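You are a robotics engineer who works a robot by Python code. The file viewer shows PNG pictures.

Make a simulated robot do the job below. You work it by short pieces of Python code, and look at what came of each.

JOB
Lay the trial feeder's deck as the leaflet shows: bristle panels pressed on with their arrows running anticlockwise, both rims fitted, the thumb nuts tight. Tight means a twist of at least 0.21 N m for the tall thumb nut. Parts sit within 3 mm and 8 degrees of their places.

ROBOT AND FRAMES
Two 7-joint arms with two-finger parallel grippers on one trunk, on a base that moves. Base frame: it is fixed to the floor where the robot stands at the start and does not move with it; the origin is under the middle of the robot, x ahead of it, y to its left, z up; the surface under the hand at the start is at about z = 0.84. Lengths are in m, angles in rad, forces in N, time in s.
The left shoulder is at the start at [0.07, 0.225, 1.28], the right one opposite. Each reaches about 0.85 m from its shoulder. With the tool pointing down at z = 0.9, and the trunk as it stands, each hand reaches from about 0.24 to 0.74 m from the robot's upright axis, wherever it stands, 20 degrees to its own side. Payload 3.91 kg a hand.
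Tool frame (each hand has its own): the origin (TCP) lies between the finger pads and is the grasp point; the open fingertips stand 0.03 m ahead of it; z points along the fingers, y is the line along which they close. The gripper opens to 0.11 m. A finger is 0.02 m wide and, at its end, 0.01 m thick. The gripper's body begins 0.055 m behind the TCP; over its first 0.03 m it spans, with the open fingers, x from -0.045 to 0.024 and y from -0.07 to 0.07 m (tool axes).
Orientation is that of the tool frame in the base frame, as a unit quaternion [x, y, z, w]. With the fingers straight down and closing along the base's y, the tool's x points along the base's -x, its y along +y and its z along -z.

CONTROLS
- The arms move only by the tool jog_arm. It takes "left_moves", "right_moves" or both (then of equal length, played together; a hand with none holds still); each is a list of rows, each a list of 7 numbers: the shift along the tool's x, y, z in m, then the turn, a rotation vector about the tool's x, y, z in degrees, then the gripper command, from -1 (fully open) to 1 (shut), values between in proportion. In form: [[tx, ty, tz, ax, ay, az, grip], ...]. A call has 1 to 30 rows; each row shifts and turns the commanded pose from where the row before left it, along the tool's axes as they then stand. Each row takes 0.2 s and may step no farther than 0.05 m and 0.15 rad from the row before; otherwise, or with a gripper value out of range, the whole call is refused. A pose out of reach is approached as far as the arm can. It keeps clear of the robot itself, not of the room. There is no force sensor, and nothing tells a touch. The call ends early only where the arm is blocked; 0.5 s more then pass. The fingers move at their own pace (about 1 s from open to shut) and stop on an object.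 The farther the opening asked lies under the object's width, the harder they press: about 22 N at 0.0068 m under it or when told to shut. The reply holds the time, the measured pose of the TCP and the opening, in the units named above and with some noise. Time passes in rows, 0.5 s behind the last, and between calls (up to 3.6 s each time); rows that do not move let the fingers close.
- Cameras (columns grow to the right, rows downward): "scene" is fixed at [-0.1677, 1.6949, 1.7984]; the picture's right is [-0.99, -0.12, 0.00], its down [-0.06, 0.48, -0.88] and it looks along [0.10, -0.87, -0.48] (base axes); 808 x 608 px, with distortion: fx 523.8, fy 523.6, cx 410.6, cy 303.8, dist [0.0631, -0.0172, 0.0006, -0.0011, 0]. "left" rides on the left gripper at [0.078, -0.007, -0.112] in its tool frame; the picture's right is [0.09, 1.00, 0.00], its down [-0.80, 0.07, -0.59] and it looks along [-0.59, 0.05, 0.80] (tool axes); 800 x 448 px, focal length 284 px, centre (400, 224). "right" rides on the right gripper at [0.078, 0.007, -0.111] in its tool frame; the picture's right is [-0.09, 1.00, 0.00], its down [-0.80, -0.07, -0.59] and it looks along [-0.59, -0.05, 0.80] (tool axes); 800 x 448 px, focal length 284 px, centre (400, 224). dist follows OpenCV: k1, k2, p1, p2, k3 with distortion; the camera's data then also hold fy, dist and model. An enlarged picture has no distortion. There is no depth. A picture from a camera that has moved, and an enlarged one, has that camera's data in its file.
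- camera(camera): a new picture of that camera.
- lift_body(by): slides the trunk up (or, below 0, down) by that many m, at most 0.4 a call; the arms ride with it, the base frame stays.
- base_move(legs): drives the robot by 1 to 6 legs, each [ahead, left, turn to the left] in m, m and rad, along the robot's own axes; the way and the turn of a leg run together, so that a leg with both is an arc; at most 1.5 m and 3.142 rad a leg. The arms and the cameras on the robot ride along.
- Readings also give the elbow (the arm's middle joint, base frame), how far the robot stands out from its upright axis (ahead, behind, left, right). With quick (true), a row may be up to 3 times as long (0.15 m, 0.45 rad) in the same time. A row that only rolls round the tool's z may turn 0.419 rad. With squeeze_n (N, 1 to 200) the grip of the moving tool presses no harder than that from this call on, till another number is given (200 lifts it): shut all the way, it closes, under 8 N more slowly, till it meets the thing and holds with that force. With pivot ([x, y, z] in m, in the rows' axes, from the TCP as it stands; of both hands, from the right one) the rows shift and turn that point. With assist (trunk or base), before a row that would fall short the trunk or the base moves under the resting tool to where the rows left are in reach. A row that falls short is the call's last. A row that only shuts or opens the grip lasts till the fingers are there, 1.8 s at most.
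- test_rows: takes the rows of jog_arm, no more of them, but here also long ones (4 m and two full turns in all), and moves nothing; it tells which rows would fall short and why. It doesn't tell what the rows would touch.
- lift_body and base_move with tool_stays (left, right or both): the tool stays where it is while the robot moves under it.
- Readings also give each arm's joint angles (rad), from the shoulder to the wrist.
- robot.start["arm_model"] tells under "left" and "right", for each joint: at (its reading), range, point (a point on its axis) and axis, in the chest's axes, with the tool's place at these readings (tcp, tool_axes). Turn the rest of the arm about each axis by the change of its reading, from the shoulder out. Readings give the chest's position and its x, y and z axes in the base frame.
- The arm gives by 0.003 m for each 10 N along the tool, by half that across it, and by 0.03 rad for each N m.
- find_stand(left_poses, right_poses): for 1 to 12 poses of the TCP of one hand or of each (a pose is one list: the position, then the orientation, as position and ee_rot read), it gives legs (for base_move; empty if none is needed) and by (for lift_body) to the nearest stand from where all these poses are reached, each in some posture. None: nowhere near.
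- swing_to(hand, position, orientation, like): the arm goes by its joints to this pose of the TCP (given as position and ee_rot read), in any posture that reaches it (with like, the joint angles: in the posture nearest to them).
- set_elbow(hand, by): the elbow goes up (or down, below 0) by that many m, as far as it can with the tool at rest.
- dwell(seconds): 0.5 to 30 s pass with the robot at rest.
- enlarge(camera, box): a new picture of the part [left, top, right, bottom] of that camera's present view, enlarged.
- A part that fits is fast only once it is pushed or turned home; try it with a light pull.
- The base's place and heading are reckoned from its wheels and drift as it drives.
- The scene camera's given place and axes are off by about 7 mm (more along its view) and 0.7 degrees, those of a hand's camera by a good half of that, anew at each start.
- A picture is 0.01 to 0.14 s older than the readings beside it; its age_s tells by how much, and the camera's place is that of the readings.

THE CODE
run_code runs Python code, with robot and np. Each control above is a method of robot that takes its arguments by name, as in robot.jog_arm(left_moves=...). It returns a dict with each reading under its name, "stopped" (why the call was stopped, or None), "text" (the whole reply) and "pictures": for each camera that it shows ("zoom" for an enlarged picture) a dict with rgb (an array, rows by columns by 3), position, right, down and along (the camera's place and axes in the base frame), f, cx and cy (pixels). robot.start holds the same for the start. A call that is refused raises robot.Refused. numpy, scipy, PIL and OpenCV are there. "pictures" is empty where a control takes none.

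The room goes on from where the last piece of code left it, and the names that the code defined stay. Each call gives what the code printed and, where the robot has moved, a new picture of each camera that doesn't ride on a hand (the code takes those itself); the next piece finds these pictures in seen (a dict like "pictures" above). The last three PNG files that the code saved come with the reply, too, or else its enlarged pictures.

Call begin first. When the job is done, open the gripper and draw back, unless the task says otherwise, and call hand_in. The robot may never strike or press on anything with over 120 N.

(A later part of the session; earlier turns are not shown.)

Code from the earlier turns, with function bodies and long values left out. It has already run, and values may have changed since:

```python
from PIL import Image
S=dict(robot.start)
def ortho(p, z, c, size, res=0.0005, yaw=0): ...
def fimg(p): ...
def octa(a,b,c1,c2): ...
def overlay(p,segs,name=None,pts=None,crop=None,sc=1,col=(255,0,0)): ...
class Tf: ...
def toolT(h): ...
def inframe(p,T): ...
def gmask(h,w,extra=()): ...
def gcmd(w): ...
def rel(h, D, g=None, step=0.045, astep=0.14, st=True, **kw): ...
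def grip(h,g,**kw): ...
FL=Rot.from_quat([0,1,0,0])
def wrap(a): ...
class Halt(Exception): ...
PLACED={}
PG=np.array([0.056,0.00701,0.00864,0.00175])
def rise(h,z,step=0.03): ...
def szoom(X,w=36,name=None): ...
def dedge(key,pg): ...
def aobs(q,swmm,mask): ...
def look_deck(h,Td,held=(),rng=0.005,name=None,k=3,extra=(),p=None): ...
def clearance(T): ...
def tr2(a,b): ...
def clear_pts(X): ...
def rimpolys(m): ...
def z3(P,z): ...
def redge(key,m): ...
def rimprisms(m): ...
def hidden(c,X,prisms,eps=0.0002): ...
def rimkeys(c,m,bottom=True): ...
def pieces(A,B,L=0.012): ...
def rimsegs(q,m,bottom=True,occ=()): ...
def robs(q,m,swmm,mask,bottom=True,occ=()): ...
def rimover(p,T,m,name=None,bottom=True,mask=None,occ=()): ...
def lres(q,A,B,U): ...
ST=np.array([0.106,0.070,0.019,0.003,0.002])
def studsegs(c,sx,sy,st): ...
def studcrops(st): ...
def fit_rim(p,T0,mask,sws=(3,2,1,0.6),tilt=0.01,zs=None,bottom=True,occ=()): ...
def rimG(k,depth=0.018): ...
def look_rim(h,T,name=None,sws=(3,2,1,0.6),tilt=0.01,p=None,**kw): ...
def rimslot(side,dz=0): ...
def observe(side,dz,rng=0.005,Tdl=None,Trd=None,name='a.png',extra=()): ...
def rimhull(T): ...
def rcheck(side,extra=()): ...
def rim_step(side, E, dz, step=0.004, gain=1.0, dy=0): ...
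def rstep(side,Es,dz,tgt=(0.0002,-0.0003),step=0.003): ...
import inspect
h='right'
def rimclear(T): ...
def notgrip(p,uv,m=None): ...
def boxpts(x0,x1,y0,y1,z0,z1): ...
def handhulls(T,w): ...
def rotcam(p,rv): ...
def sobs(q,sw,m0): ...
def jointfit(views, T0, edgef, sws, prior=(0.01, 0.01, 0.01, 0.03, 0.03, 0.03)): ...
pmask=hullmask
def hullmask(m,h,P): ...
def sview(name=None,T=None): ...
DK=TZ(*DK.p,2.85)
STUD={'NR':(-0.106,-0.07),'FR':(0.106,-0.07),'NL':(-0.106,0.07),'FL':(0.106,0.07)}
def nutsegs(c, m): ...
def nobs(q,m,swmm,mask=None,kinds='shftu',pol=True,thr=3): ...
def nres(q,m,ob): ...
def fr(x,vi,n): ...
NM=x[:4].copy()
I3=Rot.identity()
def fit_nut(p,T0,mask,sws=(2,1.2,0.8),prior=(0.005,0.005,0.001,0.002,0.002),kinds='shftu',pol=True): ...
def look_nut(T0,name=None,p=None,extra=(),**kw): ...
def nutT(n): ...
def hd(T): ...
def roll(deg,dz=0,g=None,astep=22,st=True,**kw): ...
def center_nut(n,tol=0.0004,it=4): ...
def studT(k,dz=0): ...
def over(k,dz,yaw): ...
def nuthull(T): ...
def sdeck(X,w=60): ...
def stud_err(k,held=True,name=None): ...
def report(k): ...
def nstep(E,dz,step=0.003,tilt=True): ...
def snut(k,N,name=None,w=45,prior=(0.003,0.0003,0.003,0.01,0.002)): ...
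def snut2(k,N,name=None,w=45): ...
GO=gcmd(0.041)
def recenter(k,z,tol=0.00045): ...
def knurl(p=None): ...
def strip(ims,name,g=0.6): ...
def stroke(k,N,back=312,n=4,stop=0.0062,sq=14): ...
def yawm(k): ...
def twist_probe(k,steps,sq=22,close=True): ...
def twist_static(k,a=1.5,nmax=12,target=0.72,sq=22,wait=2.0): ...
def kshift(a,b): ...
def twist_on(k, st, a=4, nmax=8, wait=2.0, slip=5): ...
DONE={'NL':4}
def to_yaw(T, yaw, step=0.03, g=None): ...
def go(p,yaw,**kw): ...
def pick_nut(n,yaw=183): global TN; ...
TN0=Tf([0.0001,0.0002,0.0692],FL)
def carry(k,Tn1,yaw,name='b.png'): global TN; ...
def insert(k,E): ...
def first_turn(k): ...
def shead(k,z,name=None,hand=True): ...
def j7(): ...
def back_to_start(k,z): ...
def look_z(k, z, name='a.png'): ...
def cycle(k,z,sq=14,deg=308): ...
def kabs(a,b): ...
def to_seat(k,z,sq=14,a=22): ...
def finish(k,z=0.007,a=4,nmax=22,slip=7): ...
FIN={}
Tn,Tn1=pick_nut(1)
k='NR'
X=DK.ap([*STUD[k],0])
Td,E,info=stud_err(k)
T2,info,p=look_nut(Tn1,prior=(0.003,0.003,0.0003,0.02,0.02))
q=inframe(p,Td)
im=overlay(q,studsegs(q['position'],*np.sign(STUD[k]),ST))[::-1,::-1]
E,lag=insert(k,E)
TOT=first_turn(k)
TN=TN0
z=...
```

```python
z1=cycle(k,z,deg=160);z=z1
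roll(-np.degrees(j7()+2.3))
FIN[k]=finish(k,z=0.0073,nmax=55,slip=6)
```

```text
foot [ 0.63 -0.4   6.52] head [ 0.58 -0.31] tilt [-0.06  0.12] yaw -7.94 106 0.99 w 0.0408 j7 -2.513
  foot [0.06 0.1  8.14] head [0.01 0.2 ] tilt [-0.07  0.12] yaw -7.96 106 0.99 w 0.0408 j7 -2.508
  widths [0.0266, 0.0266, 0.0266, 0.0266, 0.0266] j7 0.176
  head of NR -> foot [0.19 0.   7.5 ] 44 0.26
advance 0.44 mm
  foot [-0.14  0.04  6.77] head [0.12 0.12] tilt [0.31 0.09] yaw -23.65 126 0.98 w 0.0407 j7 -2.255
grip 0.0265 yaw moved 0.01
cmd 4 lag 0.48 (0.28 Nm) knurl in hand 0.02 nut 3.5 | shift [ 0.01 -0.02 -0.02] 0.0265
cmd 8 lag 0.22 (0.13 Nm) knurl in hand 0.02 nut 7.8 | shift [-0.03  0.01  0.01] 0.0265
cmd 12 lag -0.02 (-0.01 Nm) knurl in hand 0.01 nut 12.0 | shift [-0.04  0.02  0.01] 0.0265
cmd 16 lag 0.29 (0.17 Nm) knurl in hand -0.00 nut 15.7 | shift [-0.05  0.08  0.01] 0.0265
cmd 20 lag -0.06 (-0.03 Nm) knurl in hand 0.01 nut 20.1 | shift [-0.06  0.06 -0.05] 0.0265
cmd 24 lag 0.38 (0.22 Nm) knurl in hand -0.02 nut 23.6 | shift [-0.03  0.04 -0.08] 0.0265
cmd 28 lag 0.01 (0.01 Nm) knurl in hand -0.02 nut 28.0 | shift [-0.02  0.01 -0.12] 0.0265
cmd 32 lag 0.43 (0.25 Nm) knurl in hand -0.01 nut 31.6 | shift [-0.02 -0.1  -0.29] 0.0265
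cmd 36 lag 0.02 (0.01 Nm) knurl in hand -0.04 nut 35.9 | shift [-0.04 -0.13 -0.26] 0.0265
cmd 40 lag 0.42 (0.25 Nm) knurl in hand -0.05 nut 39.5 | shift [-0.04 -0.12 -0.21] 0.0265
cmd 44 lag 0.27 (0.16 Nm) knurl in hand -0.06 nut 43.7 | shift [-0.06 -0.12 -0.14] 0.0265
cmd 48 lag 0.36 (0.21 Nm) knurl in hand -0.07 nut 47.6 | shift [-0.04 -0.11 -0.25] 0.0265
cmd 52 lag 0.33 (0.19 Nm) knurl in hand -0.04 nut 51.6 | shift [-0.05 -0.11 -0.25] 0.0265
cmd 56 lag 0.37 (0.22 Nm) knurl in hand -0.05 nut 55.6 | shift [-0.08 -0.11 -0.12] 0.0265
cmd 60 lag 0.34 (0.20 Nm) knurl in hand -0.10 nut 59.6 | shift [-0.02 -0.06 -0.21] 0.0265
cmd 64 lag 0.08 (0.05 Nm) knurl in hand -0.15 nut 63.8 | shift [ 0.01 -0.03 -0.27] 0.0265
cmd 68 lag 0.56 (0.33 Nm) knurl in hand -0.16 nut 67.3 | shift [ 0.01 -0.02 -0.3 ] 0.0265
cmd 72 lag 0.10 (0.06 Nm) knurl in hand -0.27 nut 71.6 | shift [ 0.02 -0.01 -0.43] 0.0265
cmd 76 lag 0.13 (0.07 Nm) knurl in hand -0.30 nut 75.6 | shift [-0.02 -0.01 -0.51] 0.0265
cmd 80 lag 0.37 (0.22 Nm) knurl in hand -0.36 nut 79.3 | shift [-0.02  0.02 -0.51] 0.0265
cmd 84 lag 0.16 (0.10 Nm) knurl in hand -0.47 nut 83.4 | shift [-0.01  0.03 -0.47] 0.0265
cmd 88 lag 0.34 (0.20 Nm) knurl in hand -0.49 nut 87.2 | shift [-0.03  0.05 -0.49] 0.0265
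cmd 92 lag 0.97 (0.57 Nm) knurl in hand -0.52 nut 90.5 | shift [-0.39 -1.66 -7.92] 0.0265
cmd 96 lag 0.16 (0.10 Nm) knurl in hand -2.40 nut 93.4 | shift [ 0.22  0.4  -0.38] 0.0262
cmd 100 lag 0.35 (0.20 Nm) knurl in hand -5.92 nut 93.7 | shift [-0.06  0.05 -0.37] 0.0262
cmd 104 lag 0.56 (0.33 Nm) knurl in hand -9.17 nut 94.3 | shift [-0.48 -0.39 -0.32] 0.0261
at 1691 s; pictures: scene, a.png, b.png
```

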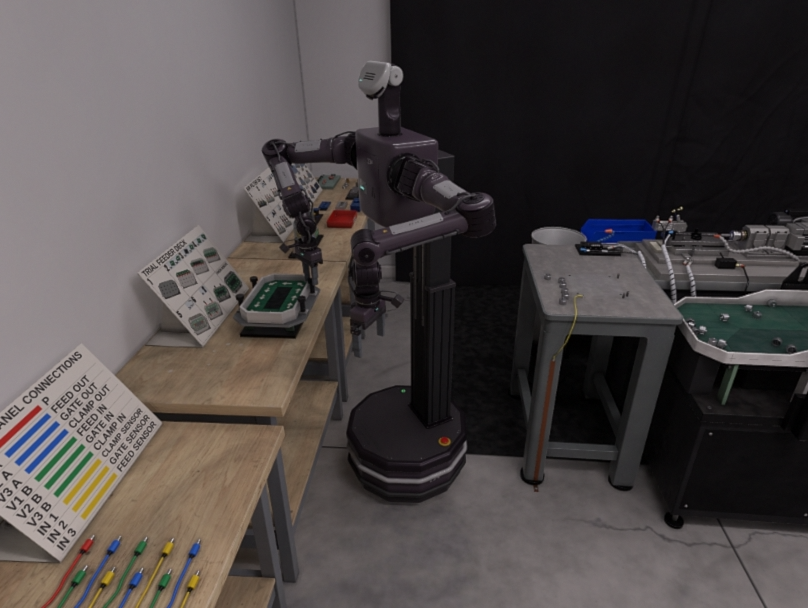

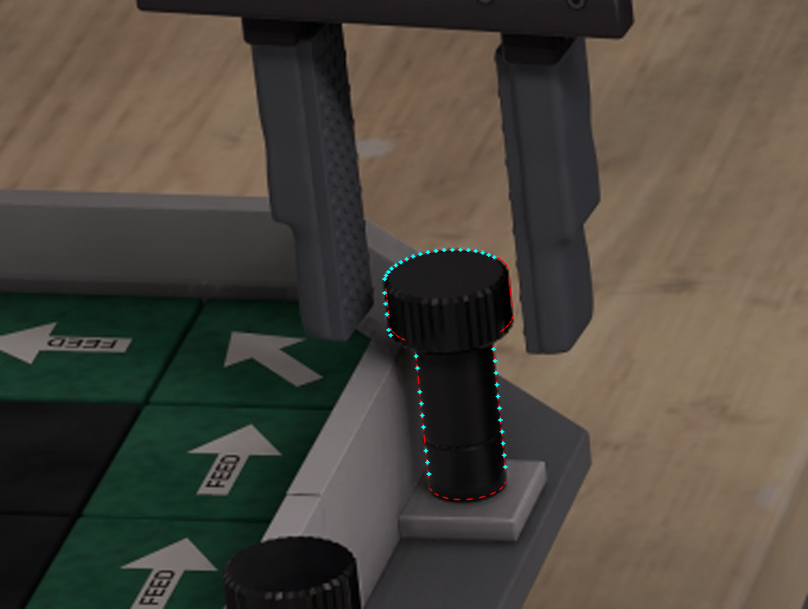

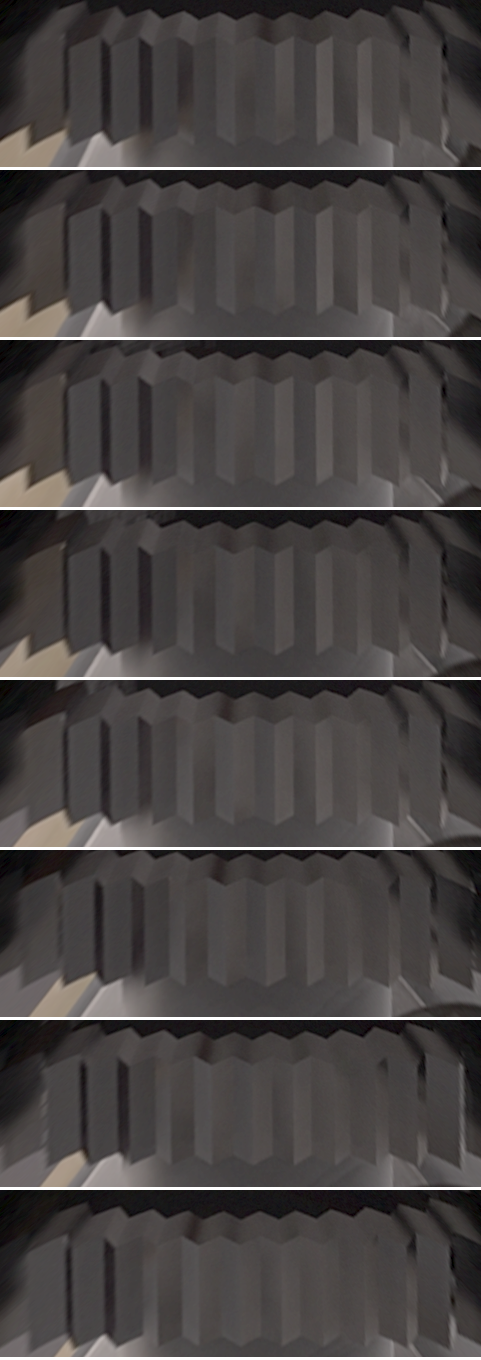

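```python
RH0=rimhull(rimslot('R',0.001))+rimhull(rimslot('L',0.001))
RH=RH0+[P for kk in STUD for P in nuthull(studT(kk,0.0062))]
def shead(k,z,name=None,hand=True):
    q=sdeck([*STUD[k],0.045],45);q=inframe(q,studT(k));fimg(q)
    hl=[studT(k).inv().ap(P) for P in RH0] if k[0]=='F' else []
    if hand:
        Tt=studT(k).inv()*DK.inv()*toolT(h);w=S[h+'_gripper_width']
        hl+=[Tt.ap(boxpts(-0.012,0.012,s*(w/2-0.001),s*(w/2+0.013),-0.06,0.031)) for s in(1,-1)]
    m=pmask(q,hl,3)
    T,info=fit_nut(q,Tf([0,0,z],I3),m,sws=(2.5,1.5,1),prior=(0.001,0.00003,0.003,0.0002,0.0002),kinds='thus');ob=info.pop('ob',[])
    if name:
        qq=inframe(q,T);im=overlay(qq,[(A,B) for k_,A,B,_ in nutsegs(qq['position'],NM)],pts=[e for k_,e in ob]);Image.fromarray(im).save(name)
    print('  head of',k,'-> foot',np.round(T.p*1000,2),info['n'],info['med']);return T.p[2]
def finish2(k,z=0.007,a=4,nmax=35,slip=32,goal=0.8,nb=6):
    recenter(k,z);roll(3);B=[]
    for i in range(nb):
        roll(a,st=False);B.append(yawm(k)[0]+a*(i+1-nb))
    B=B[-1]+np.array([wrap(b-B[-1]) for b in B]);ya=B.mean();print('free baseline',np.round(B-ya,2))
    recenter(k,z,tol=0.0006)
    w=grip(h,1.0,squeeze_n=22);y0,E0=yawm(k);print('grip',w,'lag',round(wrap(y0-ya),2));ims=[knurl()];cum=0;ks=0;out=[];L=[]
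    for i in range(nmax):
        roll(a,st=False);cum+=a;y,E=yawm(k);ims.append(knurl());ks+=kshift(ims[-2],ims[-1])
        lag=wrap(y-ya+cum);sh=(E*TN).ap([0,0,0.047])-(E0*TN).ap([0,0,0.047]);out.append((cum,lag,ks))
        if abs(sh[2])<0.003: L.append(lag)
        m=np.mean(L[-4:]) if L else 0
        print('cmd %.0f lag %.2f mean4 %.2f (%.2f Nm) knurl %.1f nut %.1f |'%(cum,lag,m,np.radians(m)/0.03,ks,cum-lag+ks),np.round(sh*1000,1),S[h+'_gripper_width'])
        if ks<-slip or j7()>2.85 or (len(L)>=4 and m>=goal): break
    strip(ims[-8:],'b.png');grip(h,GO);return out
roll(-np.degrees(j7()+2.55))
FIN[k]=finish2(k)
```

```text
foot [ 0.01 -0.94  7.64] head [ 0.18 -0.88] tilt [0.2  0.07] yaw -10.3 117 1.0 w 0.0411 j7 -2.485
  foot [-0.02  0.23  6.89] head [0.15 0.29] tilt [0.2  0.08] yaw -10.33 112 1.0 w 0.0411 j7 -2.485
free baseline [-0.13 -0.01  0.01  0.11  0.03 -0.01]
  foot [-0.7   0.44  6.79] head [-0.29  0.24] tilt [ 0.51 -0.23] yaw -37.19 101 1.0 w 0.0411 j7 -2.039
grip 0.0263 lag 0.05
cmd 4 lag 0.61 mean4 0.61 (0.36 Nm) knurl -3.3 nut 0.0 | [ 0.4 -0.2  0. ] 0.0262
cmd 8 lag 0.30 mean4 0.46 (0.27 Nm) knurl -5.1 nut 2.6 | [ 0.1  0.  -0. ] 0.0259
cmd 12 lag 0.20 mean4 0.37 (0.22 Nm) knurl -5.2 nut 6.6 | [ 0.1  0.1 -0. ] 0.0259
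cmd 16 lag 0.22 mean4 0.33 (0.19 Nm) knurl -5.3 nut 10.5 | [ 0.1  0.  -0.1] 0.0259
cmd 20 lag 0.27 mean4 0.25 (0.14 Nm) knurl -5.3 nut 14.5 | [ 0.1  0.  -0.1] 0.0259
cmd 24 lag 0.29 mean4 0.25 (0.14 Nm) knurl -5.3 nut 18.4 | [ 0.2 -0.  -0.2] 0.0259
cmd 28 lag 0.48 mean4 0.32 (0.18 Nm) knurl -5.4 nut 22.2 | [ 0.2 -0.1 -0.3] 0.0259
cmd 32 lag 0.81 mean4 0.46 (0.27 Nm) knurl -5.6 nut 25.6 | [ 0.1 -0.  -0.2] 0.0259
cmd 36 lag 0.21 mean4 0.45 (0.26 Nm) knurl -6.1 nut 29.7 | [ 0.1  0.  -0.2] 0.0259
cmd 40 lag 0.52 mean4 0.51 (0.29 Nm) knurl -6.2 nut 33.3 | [ 0.1  0.1 -0.1] 0.0259
cmd 44 lag 0.39 mean4 0.48 (0.28 Nm) knurl -6.3 nut 37.3 | [ 0.1  0.1 -0.3] 0.0259
cmd 48 lag -0.02 mean4 0.28 (0.16 Nm) knurl -6.6 nut 41.4 | [ 0.2  0.2 -0.3] 0.026
cmd 52 lag 0.69 mean4 0.40 (0.23 Nm) knurl -8.0 nut 43.3 | [ 0.3  0.4 -0.7] 0.0261
cmd 56 lag 0.28 mean4 0.34 (0.20 Nm) knurl -10.6 nut 45.2 | [ 0.4  1.1 -0.3] 0.0262
cmd 60 lag 0.36 mean4 0.33 (0.19 Nm) knurl -13.2 nut 46.4 | [ 0.5  1.  -0.4] 0.0266
cmd 64 lag 0.35 mean4 0.42 (0.24 Nm) knurl -13.2 nut 50.4 | [ 0.5  1.  -0.4] 0.0266
cmd 68 lag 0.80 mean4 0.45 (0.26 Nm) knurl -13.2 nut 54.0 | [ 0.6  1.  -0.5] 0.0266
cmd 72 lag 0.65 mean4 0.54 (0.31 Nm) knurl -13.3 nut 58.1 | [ 0.7  0.9 -0.6] 0.0266
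cmd 76 lag 0.78 mean4 0.64 (0.37 Nm) knurl -13.3 nut 61.9 | [ 0.7  0.9 -0.5] 0.0266
cmd 80 lag 0.48 mean4 0.68 (0.39 Nm) knurl -13.3 nut 66.2 | [ 0.8  0.9 -0.5] 0.0266
cmd 84 lag 0.41 mean4 0.58 (0.34 Nm) knurl -13.4 nut 70.2 | [ 0.9  0.9 -0.5] 0.0266
cmd 88 lag 0.87 mean4 0.63 (0.37 Nm) knurl -13.4 nut 73.7 | [ 0.9  0.8 -0.5] 0.0266
cmd 92 lag 0.42 mean4 0.55 (0.32 Nm) knurl -13.8 nut 77.8 | [ 1.   0.7 -0.5] 0.0263
cmd 96 lag 0.92 mean4 0.66 (0.38 Nm) knurl -13.9 nut 81.2 | [ 1.   0.7 -0.5] 0.0264
cmd 100 lag 0.26 mean4 0.62 (0.36 Nm) knurl -14.3 nut 85.5 | [ 1.1  0.7 -0.3] 0.0266
cmd 104 lag 0.85 mean4 0.61 (0.36 Nm) knurl -16.7 nut 86.5 | [ 0.9  0.4 -0.5] 0.0267
cmd 108 lag 0.44 mean4 0.62 (0.36 Nm) knurl -19.9 nut 87.7 | [ 0.7  0.2 -0.5] 0.0268
cmd 112 lag 0.49 mean4 0.51 (0.30 Nm) knurl -22.9 nut 88.6 | [ 0.8  0.2 -0.6] 0.0268
cmd 116 lag 0.46 mean4 0.56 (0.33 Nm) knurl -26.7 nut 88.9 | [ 0.6  0.  -0.6] 0.0267
cmd 120 lag 0.31 mean4 0.42 (0.25 Nm) knurl -30.7 nut 89.0 | [ 0.4 -0.1 -0.6] 0.0265
cmd 124 lag 0.83 mean4 0.52 (0.30 Nm) knurl -34.2 nut 89.0 | [ 0.2 -0.2 -0.6] 0.0264
at 1720 s; pictures: scene, b.png
```

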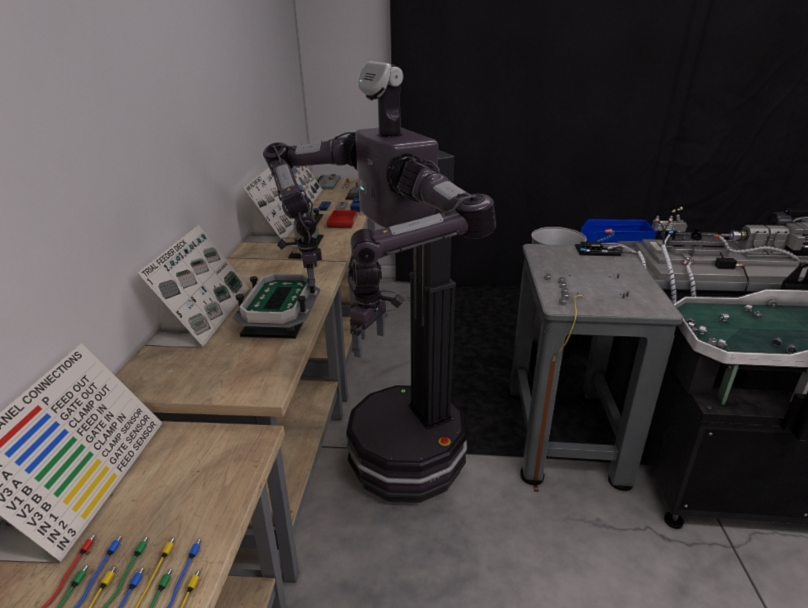

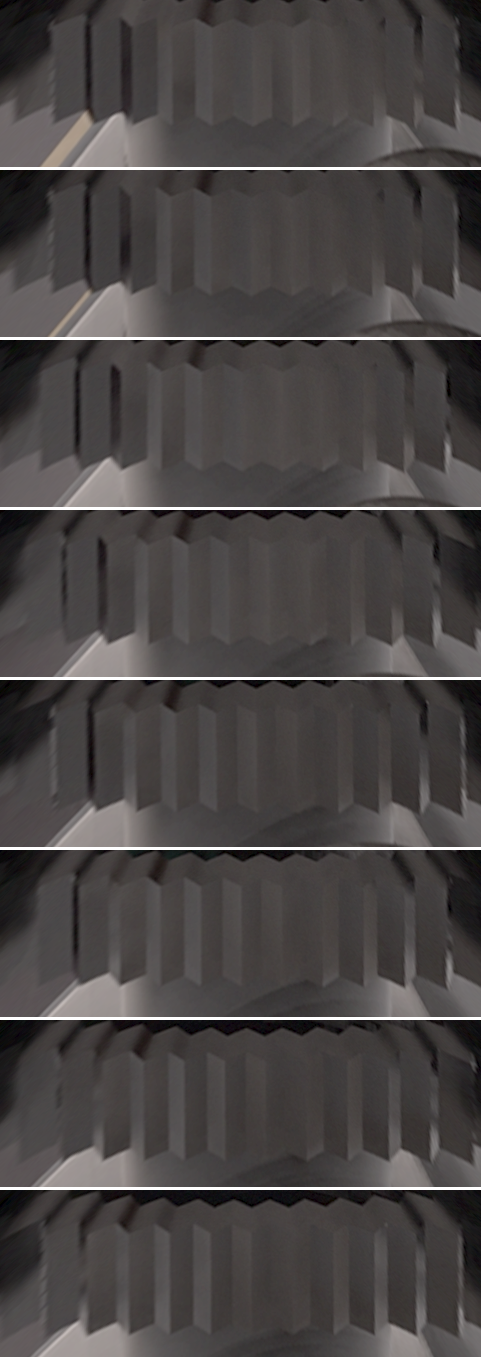

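```python
exec(inspect.getsource(finish2).replace('squeeze_n=22','squeeze_n=200'))
z=look_z(k,0.007)
roll(-np.degrees(j7()+2.6))
FIN[k]+=finish2(k,nmax=24,slip=33,goal=0.85)
```

```text
head of NR -> foot [0.2  0.   7.25] 45 0.38
  foot [0.05 0.91 7.22] head [0.11 0.91] tilt [0.08 0.01] yaw -7.09 100 0.99 w 0.0412 j7 -2.536
  foot [-0.58  0.49  6.71] head [-0.51  0.51] tilt [0.09 0.03] yaw -7.12 100 0.99 w 0.0412 j7 -2.536
  foot [-0.52  0.5   6.75] head [-0.45  0.52] tilt [0.08 0.02] yaw -7.12 101 0.99 w 0.0412 j7 -2.536
free baseline [-0.01  0.07  0.19  0.13 -0.23 -0.15]
  foot [-0.6  -1.67  6.83] head [-0.2  -1.61] tilt [0.48 0.08] yaw -34.19 115 1.0 w 0.0412 j7 -2.087
  foot [-0.7   0.11  7.05] head [-0.31  0.16] tilt [0.48 0.07] yaw -34.18 115 1.0 w 0.0412 j7 -2.086
grip 0.0264 lag -0.09
cmd 4 lag 0.25 mean4 0.25 (0.14 Nm) knurl -3.5 nut 0.3 | [ 0.2 -0.2  0.2] 0.0264
cmd 8 lag 0.36 mean4 0.30 (0.18 Nm) knurl -7.0 nut 0.6 | [-0.3  0.3  0.1] 0.0258
cmd 12 lag 0.78 mean4 0.46 (0.27 Nm) knurl -10.5 nut 0.7 | [ 0.1 -0.   0.1] 0.0259
cmd 16 lag 0.87 mean4 0.56 (0.33 Nm) knurl -13.3 nut 1.8 | [ 0.3 -0.3  0.1] 0.0259
cmd 20 lag 0.36 mean4 0.59 (0.34 Nm) knurl -13.5 nut 6.2 | [ 0.3 -0.3  0.1] 0.0259
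cmd 24 lag 0.87 mean4 0.72 (0.42 Nm) knurl -13.5 nut 9.7 | [ 0.3 -0.4  0. ] 0.0259
cmd 28 lag 0.62 mean4 0.68 (0.40 Nm) knurl -13.6 nut 13.8 | [ 0.3 -0.5 -0.1] 0.0259
cmd 32 lag 1.14 mean4 0.75 (0.44 Nm) knurl -13.7 nut 17.2 | [ 0.2 -0.5 -0.1] 0.0259
cmd 36 lag 1.20 mean4 0.96 (0.56 Nm) knurl -13.9 nut 20.9 | [ 0.2 -0.5 -0.1] 0.0259
at 1740 s; pictures: scene, a.png, b.png
```

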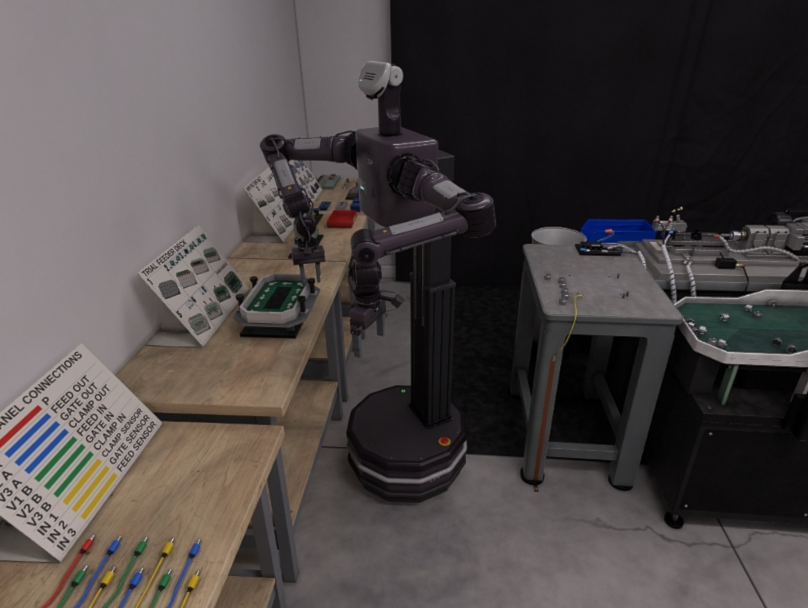

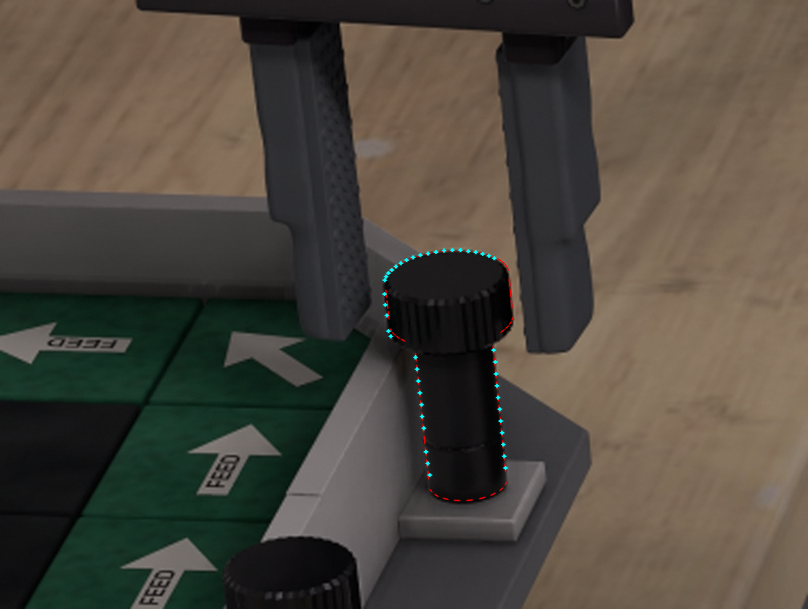

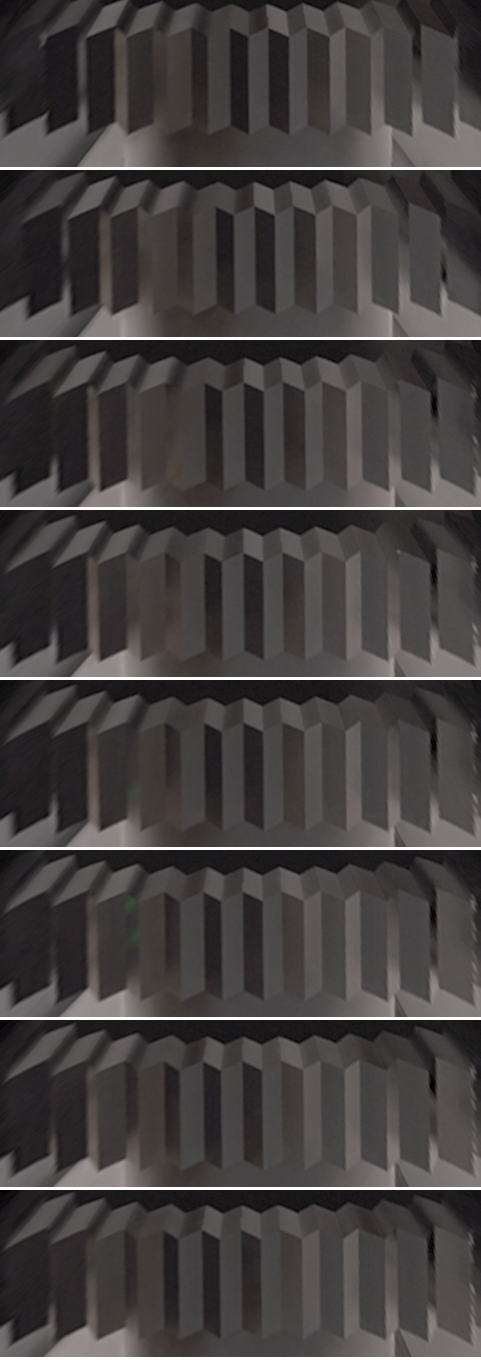

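```python
DONE['NR']=1
def goto_nut(k,yaw):
    Tt=toolT(h)
    if Tt.p[2]<1.0: rel(h,Tf([0,0,-(1.018-Tt.p[2])],I3),step=0.01)
    X=DK.ap([*STUD[k],0]);go([X[0],X[1],1.018],yaw,step=0.03,g=gcmd(0.044))
    E=report(k);N_=E*TN;e=N_.ap([0,0,0.047])-[0,0,0.047+0.028]
    if np.hypot(*e[:2])>0.006: raise Halt('off')
    rel(h,Tf(E.R.inv().apply(-e),I3),step=0.006)
    E=report(k);N_=E*TN;e=N_.ap([0,0,0.047])-[0,0,0.047+0.0072]
    if np.hypot(*e[:2])>0.003: raise Halt('off')
    rel(h,Tf(E.R.inv().apply(-e),I3),step=0.005)
    print(toolT(h),np.round(S['right_joint angles'],2))
k='NL';goto_nut(k,360)
FIN[k]=finish2(k,nmax=30,slip=40,goal=0.85)
```

```text
foot [ 0.14 -1.59 49.72] head [ 0.18 -1.5 ] tilt [0.05 0.12] yaw -2.78 66 1.0 w 0.0446 j7 -2.534
  foot [ 0.18 -0.04 28.78] head [0.17 0.1 ] tilt [-0.01  0.16] yaw -2.81 57 1.0 w 0.0446 j7 -2.553
Tf([398.4 168.5 974.4] mm, zyx [ 180.     -0.23 -179.77] deg) [ 1.62  0.15 -2.11  1.71 -1.04 -0.02 -2.57]
  foot [-0.13 -0.2   7.26] head [-0.16 -0.03] tilt [-0.04  0.21] yaw -2.88 73 1.0 w 0.0446 j7 -2.573
free baseline [-0.16 -0.13 -0.   -0.36  0.36  0.3 ]
  foot [ 0.17 -0.68  6.62] head [ 0.19 -0.3 ] tilt [0.02 0.45] yaw -29.36 51 1.0 w 0.0446 j7 -2.145
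grip 0.0266 lag 0.04
cmd 4 lag 0.63 mean4 0.63 (0.37 Nm) knurl -1.3 nut 2.1 | [ 0.1  0.  -0. ] 0.0266
cmd 8 lag 0.73 mean4 0.68 (0.40 Nm) knurl -3.1 nut 4.2 | [ 0.4 -0.1 -0.5] 0.0266
cmd 12 lag 0.62 mean4 0.66 (0.39 Nm) knurl -5.4 nut 6.0 | [-0.1  0.1  0.1] 0.0266
cmd 16 lag 0.24 mean4 0.56 (0.32 Nm) knurl -8.9 nut 6.9 | [ 0.3  0.4 -0.5] 0.0265
cmd 20 lag 0.19 mean4 0.45 (0.26 Nm) knurl -12.5 nut 7.3 | [ 0.7  0.1 -0.5] 0.0263
cmd 24 lag 0.18 mean4 0.31 (0.18 Nm) knurl -15.6 nut 8.2 | [ 0.5  0.3 -0.5] 0.0262
cmd 28 lag 0.63 mean4 0.31 (0.18 Nm) knurl -17.2 nut 10.2 | [ 0.4  0.5 -0.5] 0.0262
cmd 32 lag 0.67 mean4 0.42 (0.24 Nm) knurl -17.9 nut 13.4 | [ 0.5  0.4 -0.5] 0.0262
cmd 36 lag 0.72 mean4 0.55 (0.32 Nm) knurl -18.8 nut 16.5 | [ 0.5  0.4 -0.4] 0.0262
cmd 40 lag 0.40 mean4 0.61 (0.35 Nm) knurl -18.9 nut 20.7 | [ 0.7 -0.  -1.1] 0.0262
cmd 44 lag 1.03 mean4 0.71 (0.41 Nm) knurl -19.6 nut 23.4 | [ 0.6 -0.2 -1.4] 0.0263
cmd 48 lag 0.67 mean4 0.71 (0.41 Nm) knurl -22.3 nut 25.1 | [ 0.2  0.2 -0.1] 0.0263
cmd 52 lag 0.48 mean4 0.64 (0.38 Nm) knurl -25.3 nut 26.2 | [ 0.2  0.5 -0.4] 0.0268
cmd 56 lag 0.66 mean4 0.71 (0.41 Nm) knurl -28.7 nut 26.7 | [ 0.2  0.5 -0.2] 0.0269
cmd 60 lag 0.56 mean4 0.59 (0.35 Nm) knurl -32.3 nut 27.1 | [ 0.2  0.4 -0.2] 0.0269
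cmd 64 lag 0.45 mean4 0.54 (0.31 Nm) knurl -36.2 nut 27.4 | [ 0.2 -0.2 -0.1] 0.0268
cmd 68 lag 0.41 mean4 0.52 (0.30 Nm) knurl -39.4 nut 28.2 | [0.3 0.7 0. ] 0.0265
cmd 72 lag 0.25 mean4 0.42 (0.25 Nm) knurl -43.8 nut 27.9 | [0.3 0.3 0.1] 0.0262
at 1765 s; pictures: scene, b.png
```

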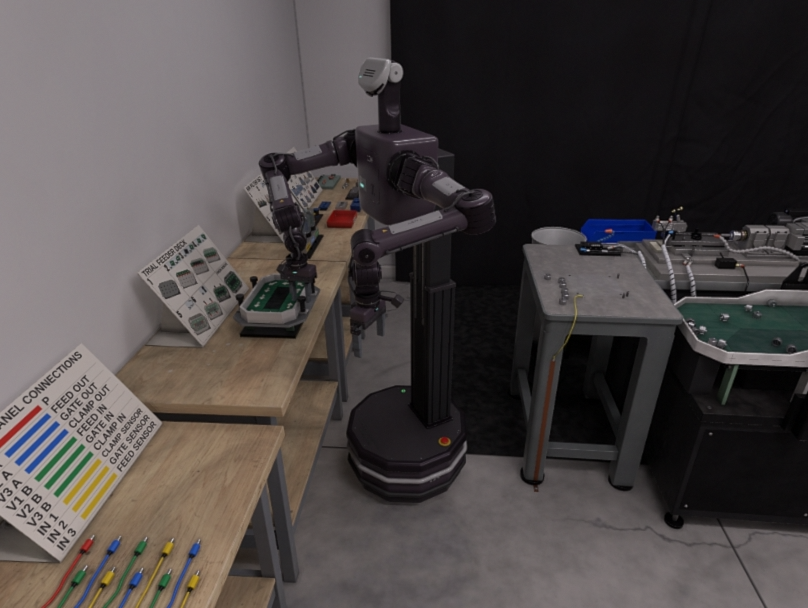

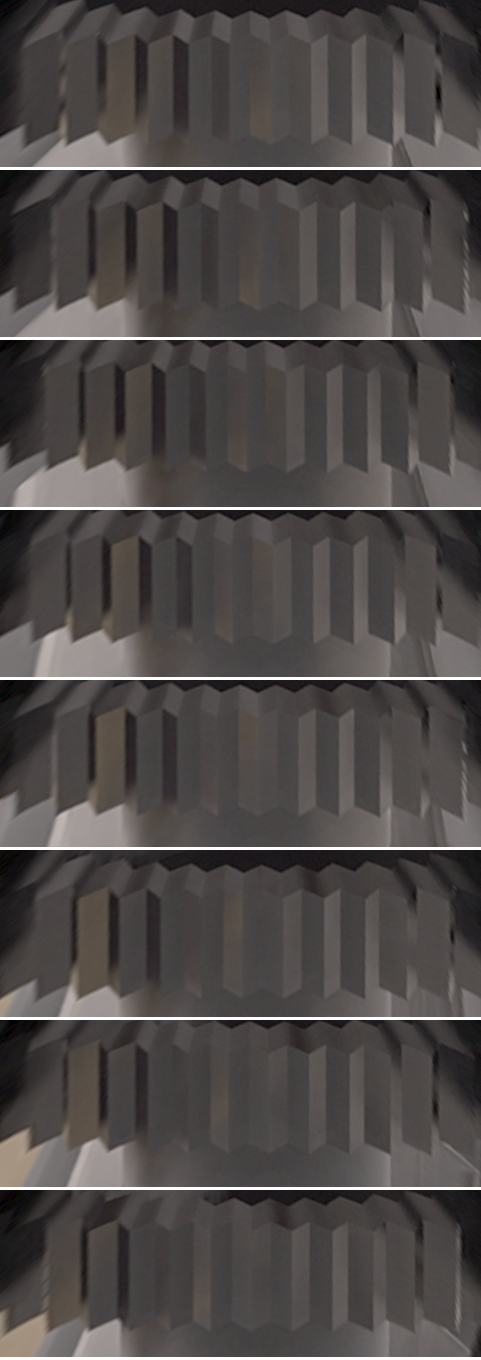

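```python
k='FL';goto_nut(k,235)
FIN[k]=finish2(k,nmax=30,slip=40,goal=0.85)
```

```text
foot [-1.13 -0.6  49.75] head [-0.96 -0.61] tilt [ 0.21 -0.01] yaw -127.64 106 0.95 w 0.0445 j7 -1.059
  foot [ 0.26 -0.32 28.77] head [ 0.44 -0.31] tilt [0.22 0.02] yaw -127.64 104 0.95 w 0.0445 j7 -1.077
Tf([610.5 179.2 975. ] mm, zyx [  55.18   -0.11 -179.8 ] deg) [ 1.5   0.26 -1.97  1.06 -1.16  0.14 -1.09]
  foot [-0.46  0.23  6.68] head [-0.09  0.41] tilt [0.45 0.22] yaw -127.65 89 0.93 w 0.0445 j7 -1.091
free baseline [ 0.15  0.16 -0.19  0.14  0.12 -0.38]
  foot [ 0.17 -0.41  7.12] head [ 0.37 -0.59] tilt [ 0.23 -0.22] yaw -155.13 29 1.0 w 0.0445 j7 -0.649
  foot [-0.92  0.47  6.66] head [-0.69  0.48] tilt [0.28 0.01] yaw -154.86 29 1.0 w 0.0445 j7 -0.651
  foot [-0.18  0.24  6.77] head [0.03 0.26] tilt [0.26 0.02] yaw -154.88 29 1.0 w 0.0445 j7 -0.654
grip 0.0262 lag -0.02
cmd 4 lag 0.48 mean4 0.48 (0.28 Nm) knurl -3.2 nut 0.3 | [-0.7 -0.3  0.1] 0.0261
cmd 8 lag 0.83 mean4 0.66 (0.38 Nm) knurl -4.0 nut 3.2 | [-0.9 -0.5  0.3] 0.0261
cmd 12 lag 0.44 mean4 0.58 (0.34 Nm) knurl -5.4 nut 6.1 | [-1.1 -0.6  0.2] 0.0261
cmd 16 lag 0.42 mean4 0.54 (0.32 Nm) knurl -5.5 nut 10.1 | [-1.  -0.6  0.3] 0.0261
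cmd 20 lag 1.20 mean4 0.72 (0.42 Nm) knurl -6.6 nut 12.2 | [-0.6 -0.5  0.2] 0.0262
cmd 24 lag 0.64 mean4 0.67 (0.39 Nm) knurl -7.2 nut 16.1 | [-0.7 -0.5  0.2] 0.0262
cmd 28 lag 1.13 mean4 0.85 (0.49 Nm) knurl -7.3 nut 19.6 | [-0.8 -0.5  0.2] 0.0262
cmd 32 lag 0.94 mean4 0.98 (0.57 Nm) knurl -7.3 nut 23.8 | [-0.8 -0.5  0.2] 0.0262
at 1788 s; pictures: scene, b.png
```

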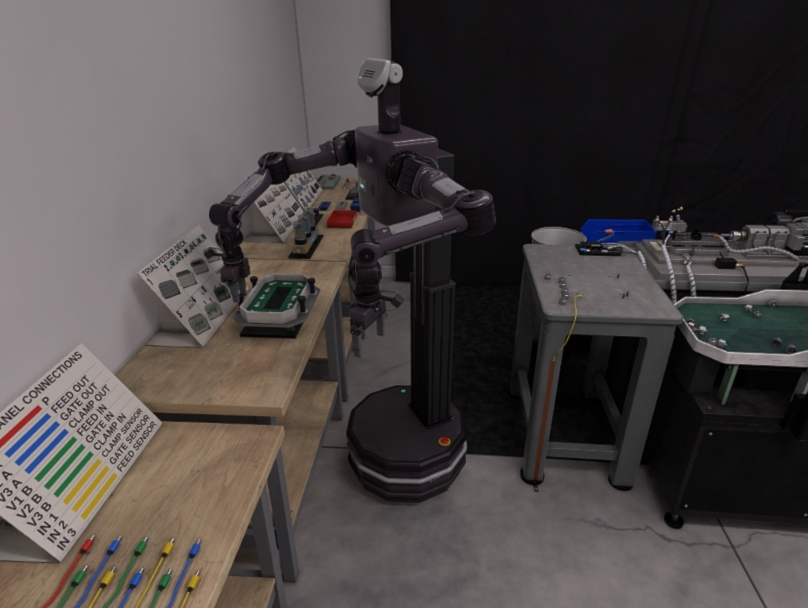

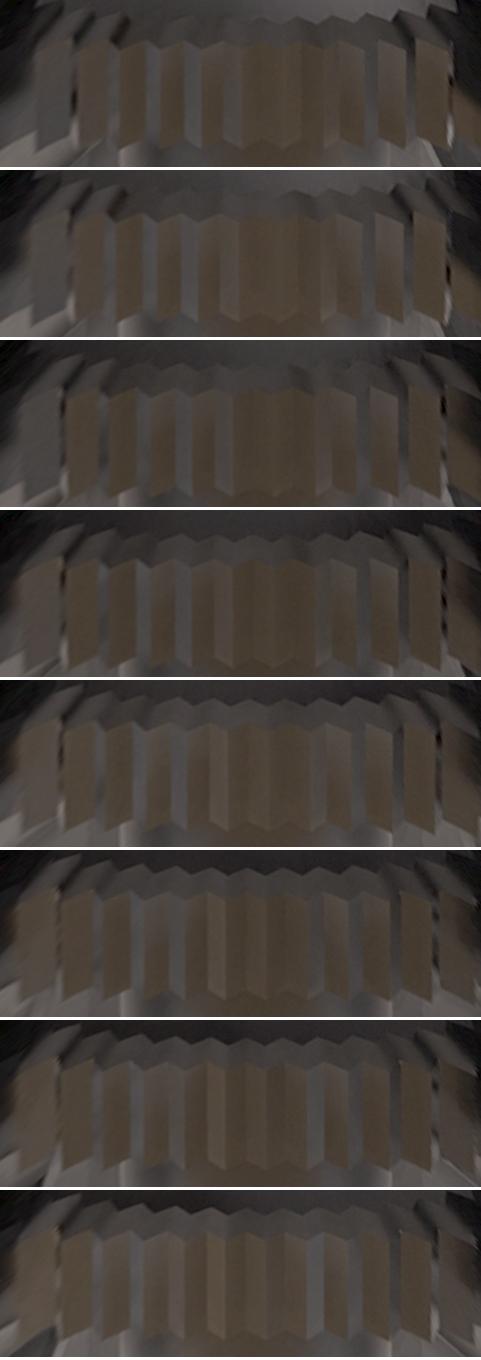

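```python
k='FR';goto_nut(k,270)
FIN[k]=finish2(k,nmax=30,slip=40,goal=0.85)
```

```text
foot [-0.59 -0.68 49.55] head [-0.33 -0.65] tilt [0.31 0.04] yaw -92.62 156 0.9 w 0.0444 j7 -1.639
  foot [ 0.01  0.09 28.01] head [0.24 0.11] tilt [0.27 0.03] yaw -92.65 149 0.94 w 0.0444 j7 -1.649
Tf([616.8  39.5 974.7] mm, zyx [  90.16   -0.08 -179.76] deg) [ 1.67  0.66 -2.21  1.54 -0.99  0.09 -1.66]
  foot [ 0.41 -0.24  7.14] head [ 0.62 -0.22] tilt [0.25 0.03] yaw -92.63 132 0.98 w 0.0444 j7 -1.66
  foot [0.02 0.14 7.64] head [0.24 0.17] tilt [0.26 0.03] yaw -92.64 134 0.97 w 0.0444 j7 -1.658
free baseline [-0.    0.03  0.03 -0.08 -0.02  0.04]
  foot [0.25 0.86 7.64] head [0.49 0.59] tilt [ 0.3  -0.33] yaw -119.51 135 0.98 w 0.0444 j7 -1.232
  foot [-0.01  0.36  6.88] head [0.25 0.12] tilt [ 0.32 -0.3 ] yaw -119.44 133 0.98 w 0.0444 j7 -1.234
grip 0.0267 lag 0.09
cmd 4 lag 0.54 mean4 0.54 (0.31 Nm) knurl -3.2 nut 0.2 | [ 0.  -0.1 -0. ] 0.0263
cmd 8 lag 0.41 mean4 0.48 (0.28 Nm) knurl -6.7 nut 0.9 | [-0.  -0.1 -0.1] 0.0264
cmd 12 lag 1.04 mean4 0.67 (0.39 Nm) knurl -9.1 nut 1.9 | [ 0.2  0.3 -0.1] 0.0264
cmd 16 lag 0.22 mean4 0.55 (0.32 Nm) knurl -11.8 nut 4.0 | [ 0.1 -0.  -0.2] 0.0263
cmd 20 lag 0.72 mean4 0.60 (0.35 Nm) knurl -12.2 nut 7.1 | [ 0.2  0.  -0.2] 0.0263
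cmd 24 lag 1.27 mean4 0.81 (0.47 Nm) knurl -13.2 nut 9.5 | [ 0.2 -0.  -0.2] 0.0264
cmd 28 lag 0.88 mean4 0.77 (0.45 Nm) knurl -14.0 nut 13.2 | [ 0.3  0.1 -0.2] 0.0264
cmd 32 lag 0.55 mean4 0.86 (0.50 Nm) knurl -14.2 nut 17.2 | [ 0.4  0.1 -0.2] 0.0264
at 1811 s; pictures: scene, b.png
```

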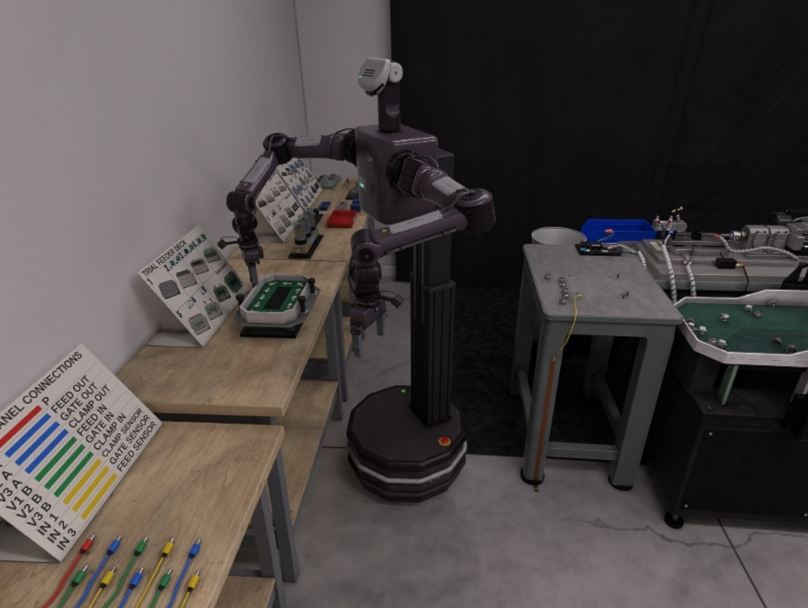

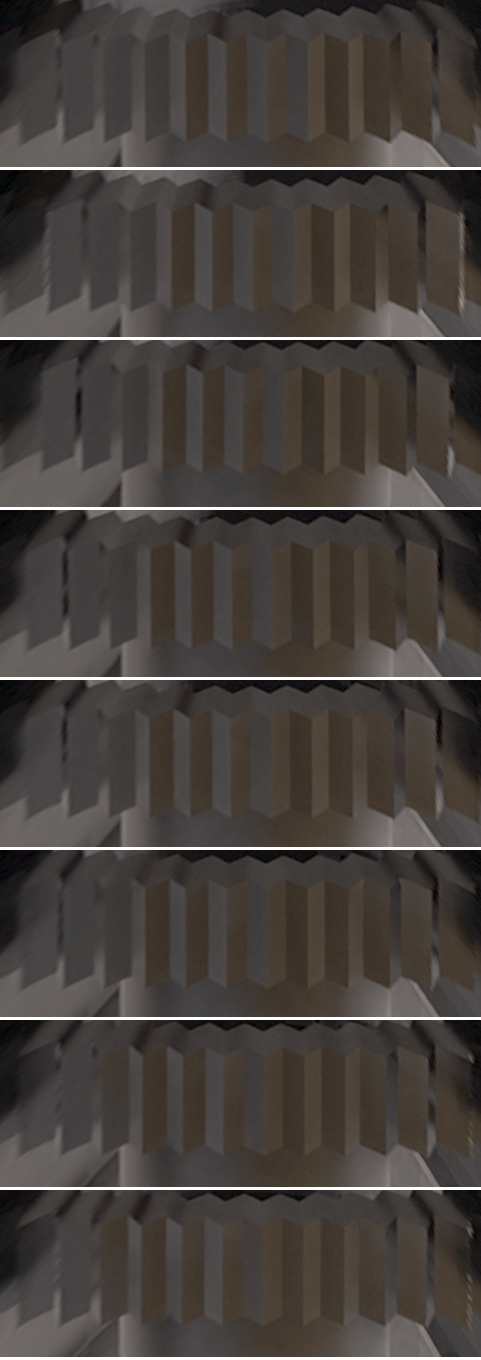

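```python
print(S[h+'_gripper_width'])
rel(h,Tf([0,0,-0.045],I3),step=0.01)
go([0.50,0.10,1.10],183,step=0.03,g=-1.0)
Td,info,p=look_deck(h,toolT(h).inv()*DK,rng=0.004,extra=RH);print(toolT(h)*Td,info)
for side in 'RL':
    occ=[(rimslot(side).inv().ap(np.c_[octa(0.0835,0.1395,0.03,0.03),np.zeros(8)])[:,:2],0,0.018)]
    Tl,i2,_=look_rim(h,Td*rimslot(side),sws=(2,1,0.6),tilt=0.03,p=p,occ=occ,bottom=False);print(side,rimslot(side).inv()*Td.inv()*Tl,i2['n'],i2['inl'])
q=inframe(p,Td)
# each arrow panel's offset from its place
m0=gmask(h,S[h+'_gripper_width'],[Td.ap(P) for P in RH]);ob=aobs(q,1.5,m0)
for ij in PLACED:
    o=[(k_,e) for k_,e in ob if k_[1]==ij]
    if len(o)<5: continue
    A=np.concatenate([np.repeat(dedge(k_,PG)[0][None],len(e),0) for k_,e in o]);B=np.concatenate([np.repeat(dedge(k_,PG)[1][None],len(e),0) for k_,e in o]);U=np.concatenate([e[:,:2] for k_,e in o])
    n=np.cross(A-q['position'],B-q['position']);a=n@q['right'];b=n@q['down'];c=n@q['along'];r_=(a*(U[:,0]-q['cx'])+b*(U[:,1]-q['cy'])+c*q['f'])/np.hypot(a,b)
    print(ij,PLACED[ij][0],len(U),'max px',round(float(np.percentile(np.abs(r_),90)),2))
im=ortho(q,0.018,(0,0),(0.36,0.28),0.00025);Image.fromarray(im).save('a.png')
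for kk in STUD: shead(kk,0.007,hand=False)
szoom(DK.ap([0,0,0.02]),115,'b.png');
```

```text
0.0412
Tf([507.6  103.23 898.06] mm, zyx [ 2.8   0.09 -0.11] deg) {'n': 302, 'inl': 1.0, 'med': 0.13, 'sd': array([0.02, 0.02, 0.05, 0.63, 0.69, 0.18]), 'arrow pts': 283}
R Tf([0.1 0.7 0.2] mm, zyx [ 0.07 -0.52 -0.32] deg) 85 0.98
L Tf([-0.01 -0.57  0.24] mm, zyx [-0.05 -0.11  0.28] deg) 103 0.94
(1, 0) s 24 max px 0.13
(1, 1) s 23 max px 0.25
(1, 2) c 23 max px 0.36
(1, -2) c 23 max px 0.34
(1, -1) s 24 max px 0.26
(0, -2) s 24 max px 0.27
(0, 2) s 24 max px 0.26
(-1, 2) c 24 max px 0.35
(-1, -2) c 23 max px 0.32
(-1, 1) s 24 max px 0.2
(-1, 0) s 24 max px 0.18
(-1, -1) s 23 max px 0.22
  head of NR -> foot [0.23 0.   7.16] 56 0.47
  head of FR -> foot [0.44 0.   6.75] 44 0.52
  head of NL -> foot [0.08 0.   7.18] 49 0.55
  head of FL -> foot [0.17 0.   6.87] 44 0.53
at 1815 s; pictures: scene, a.png, b.png
```

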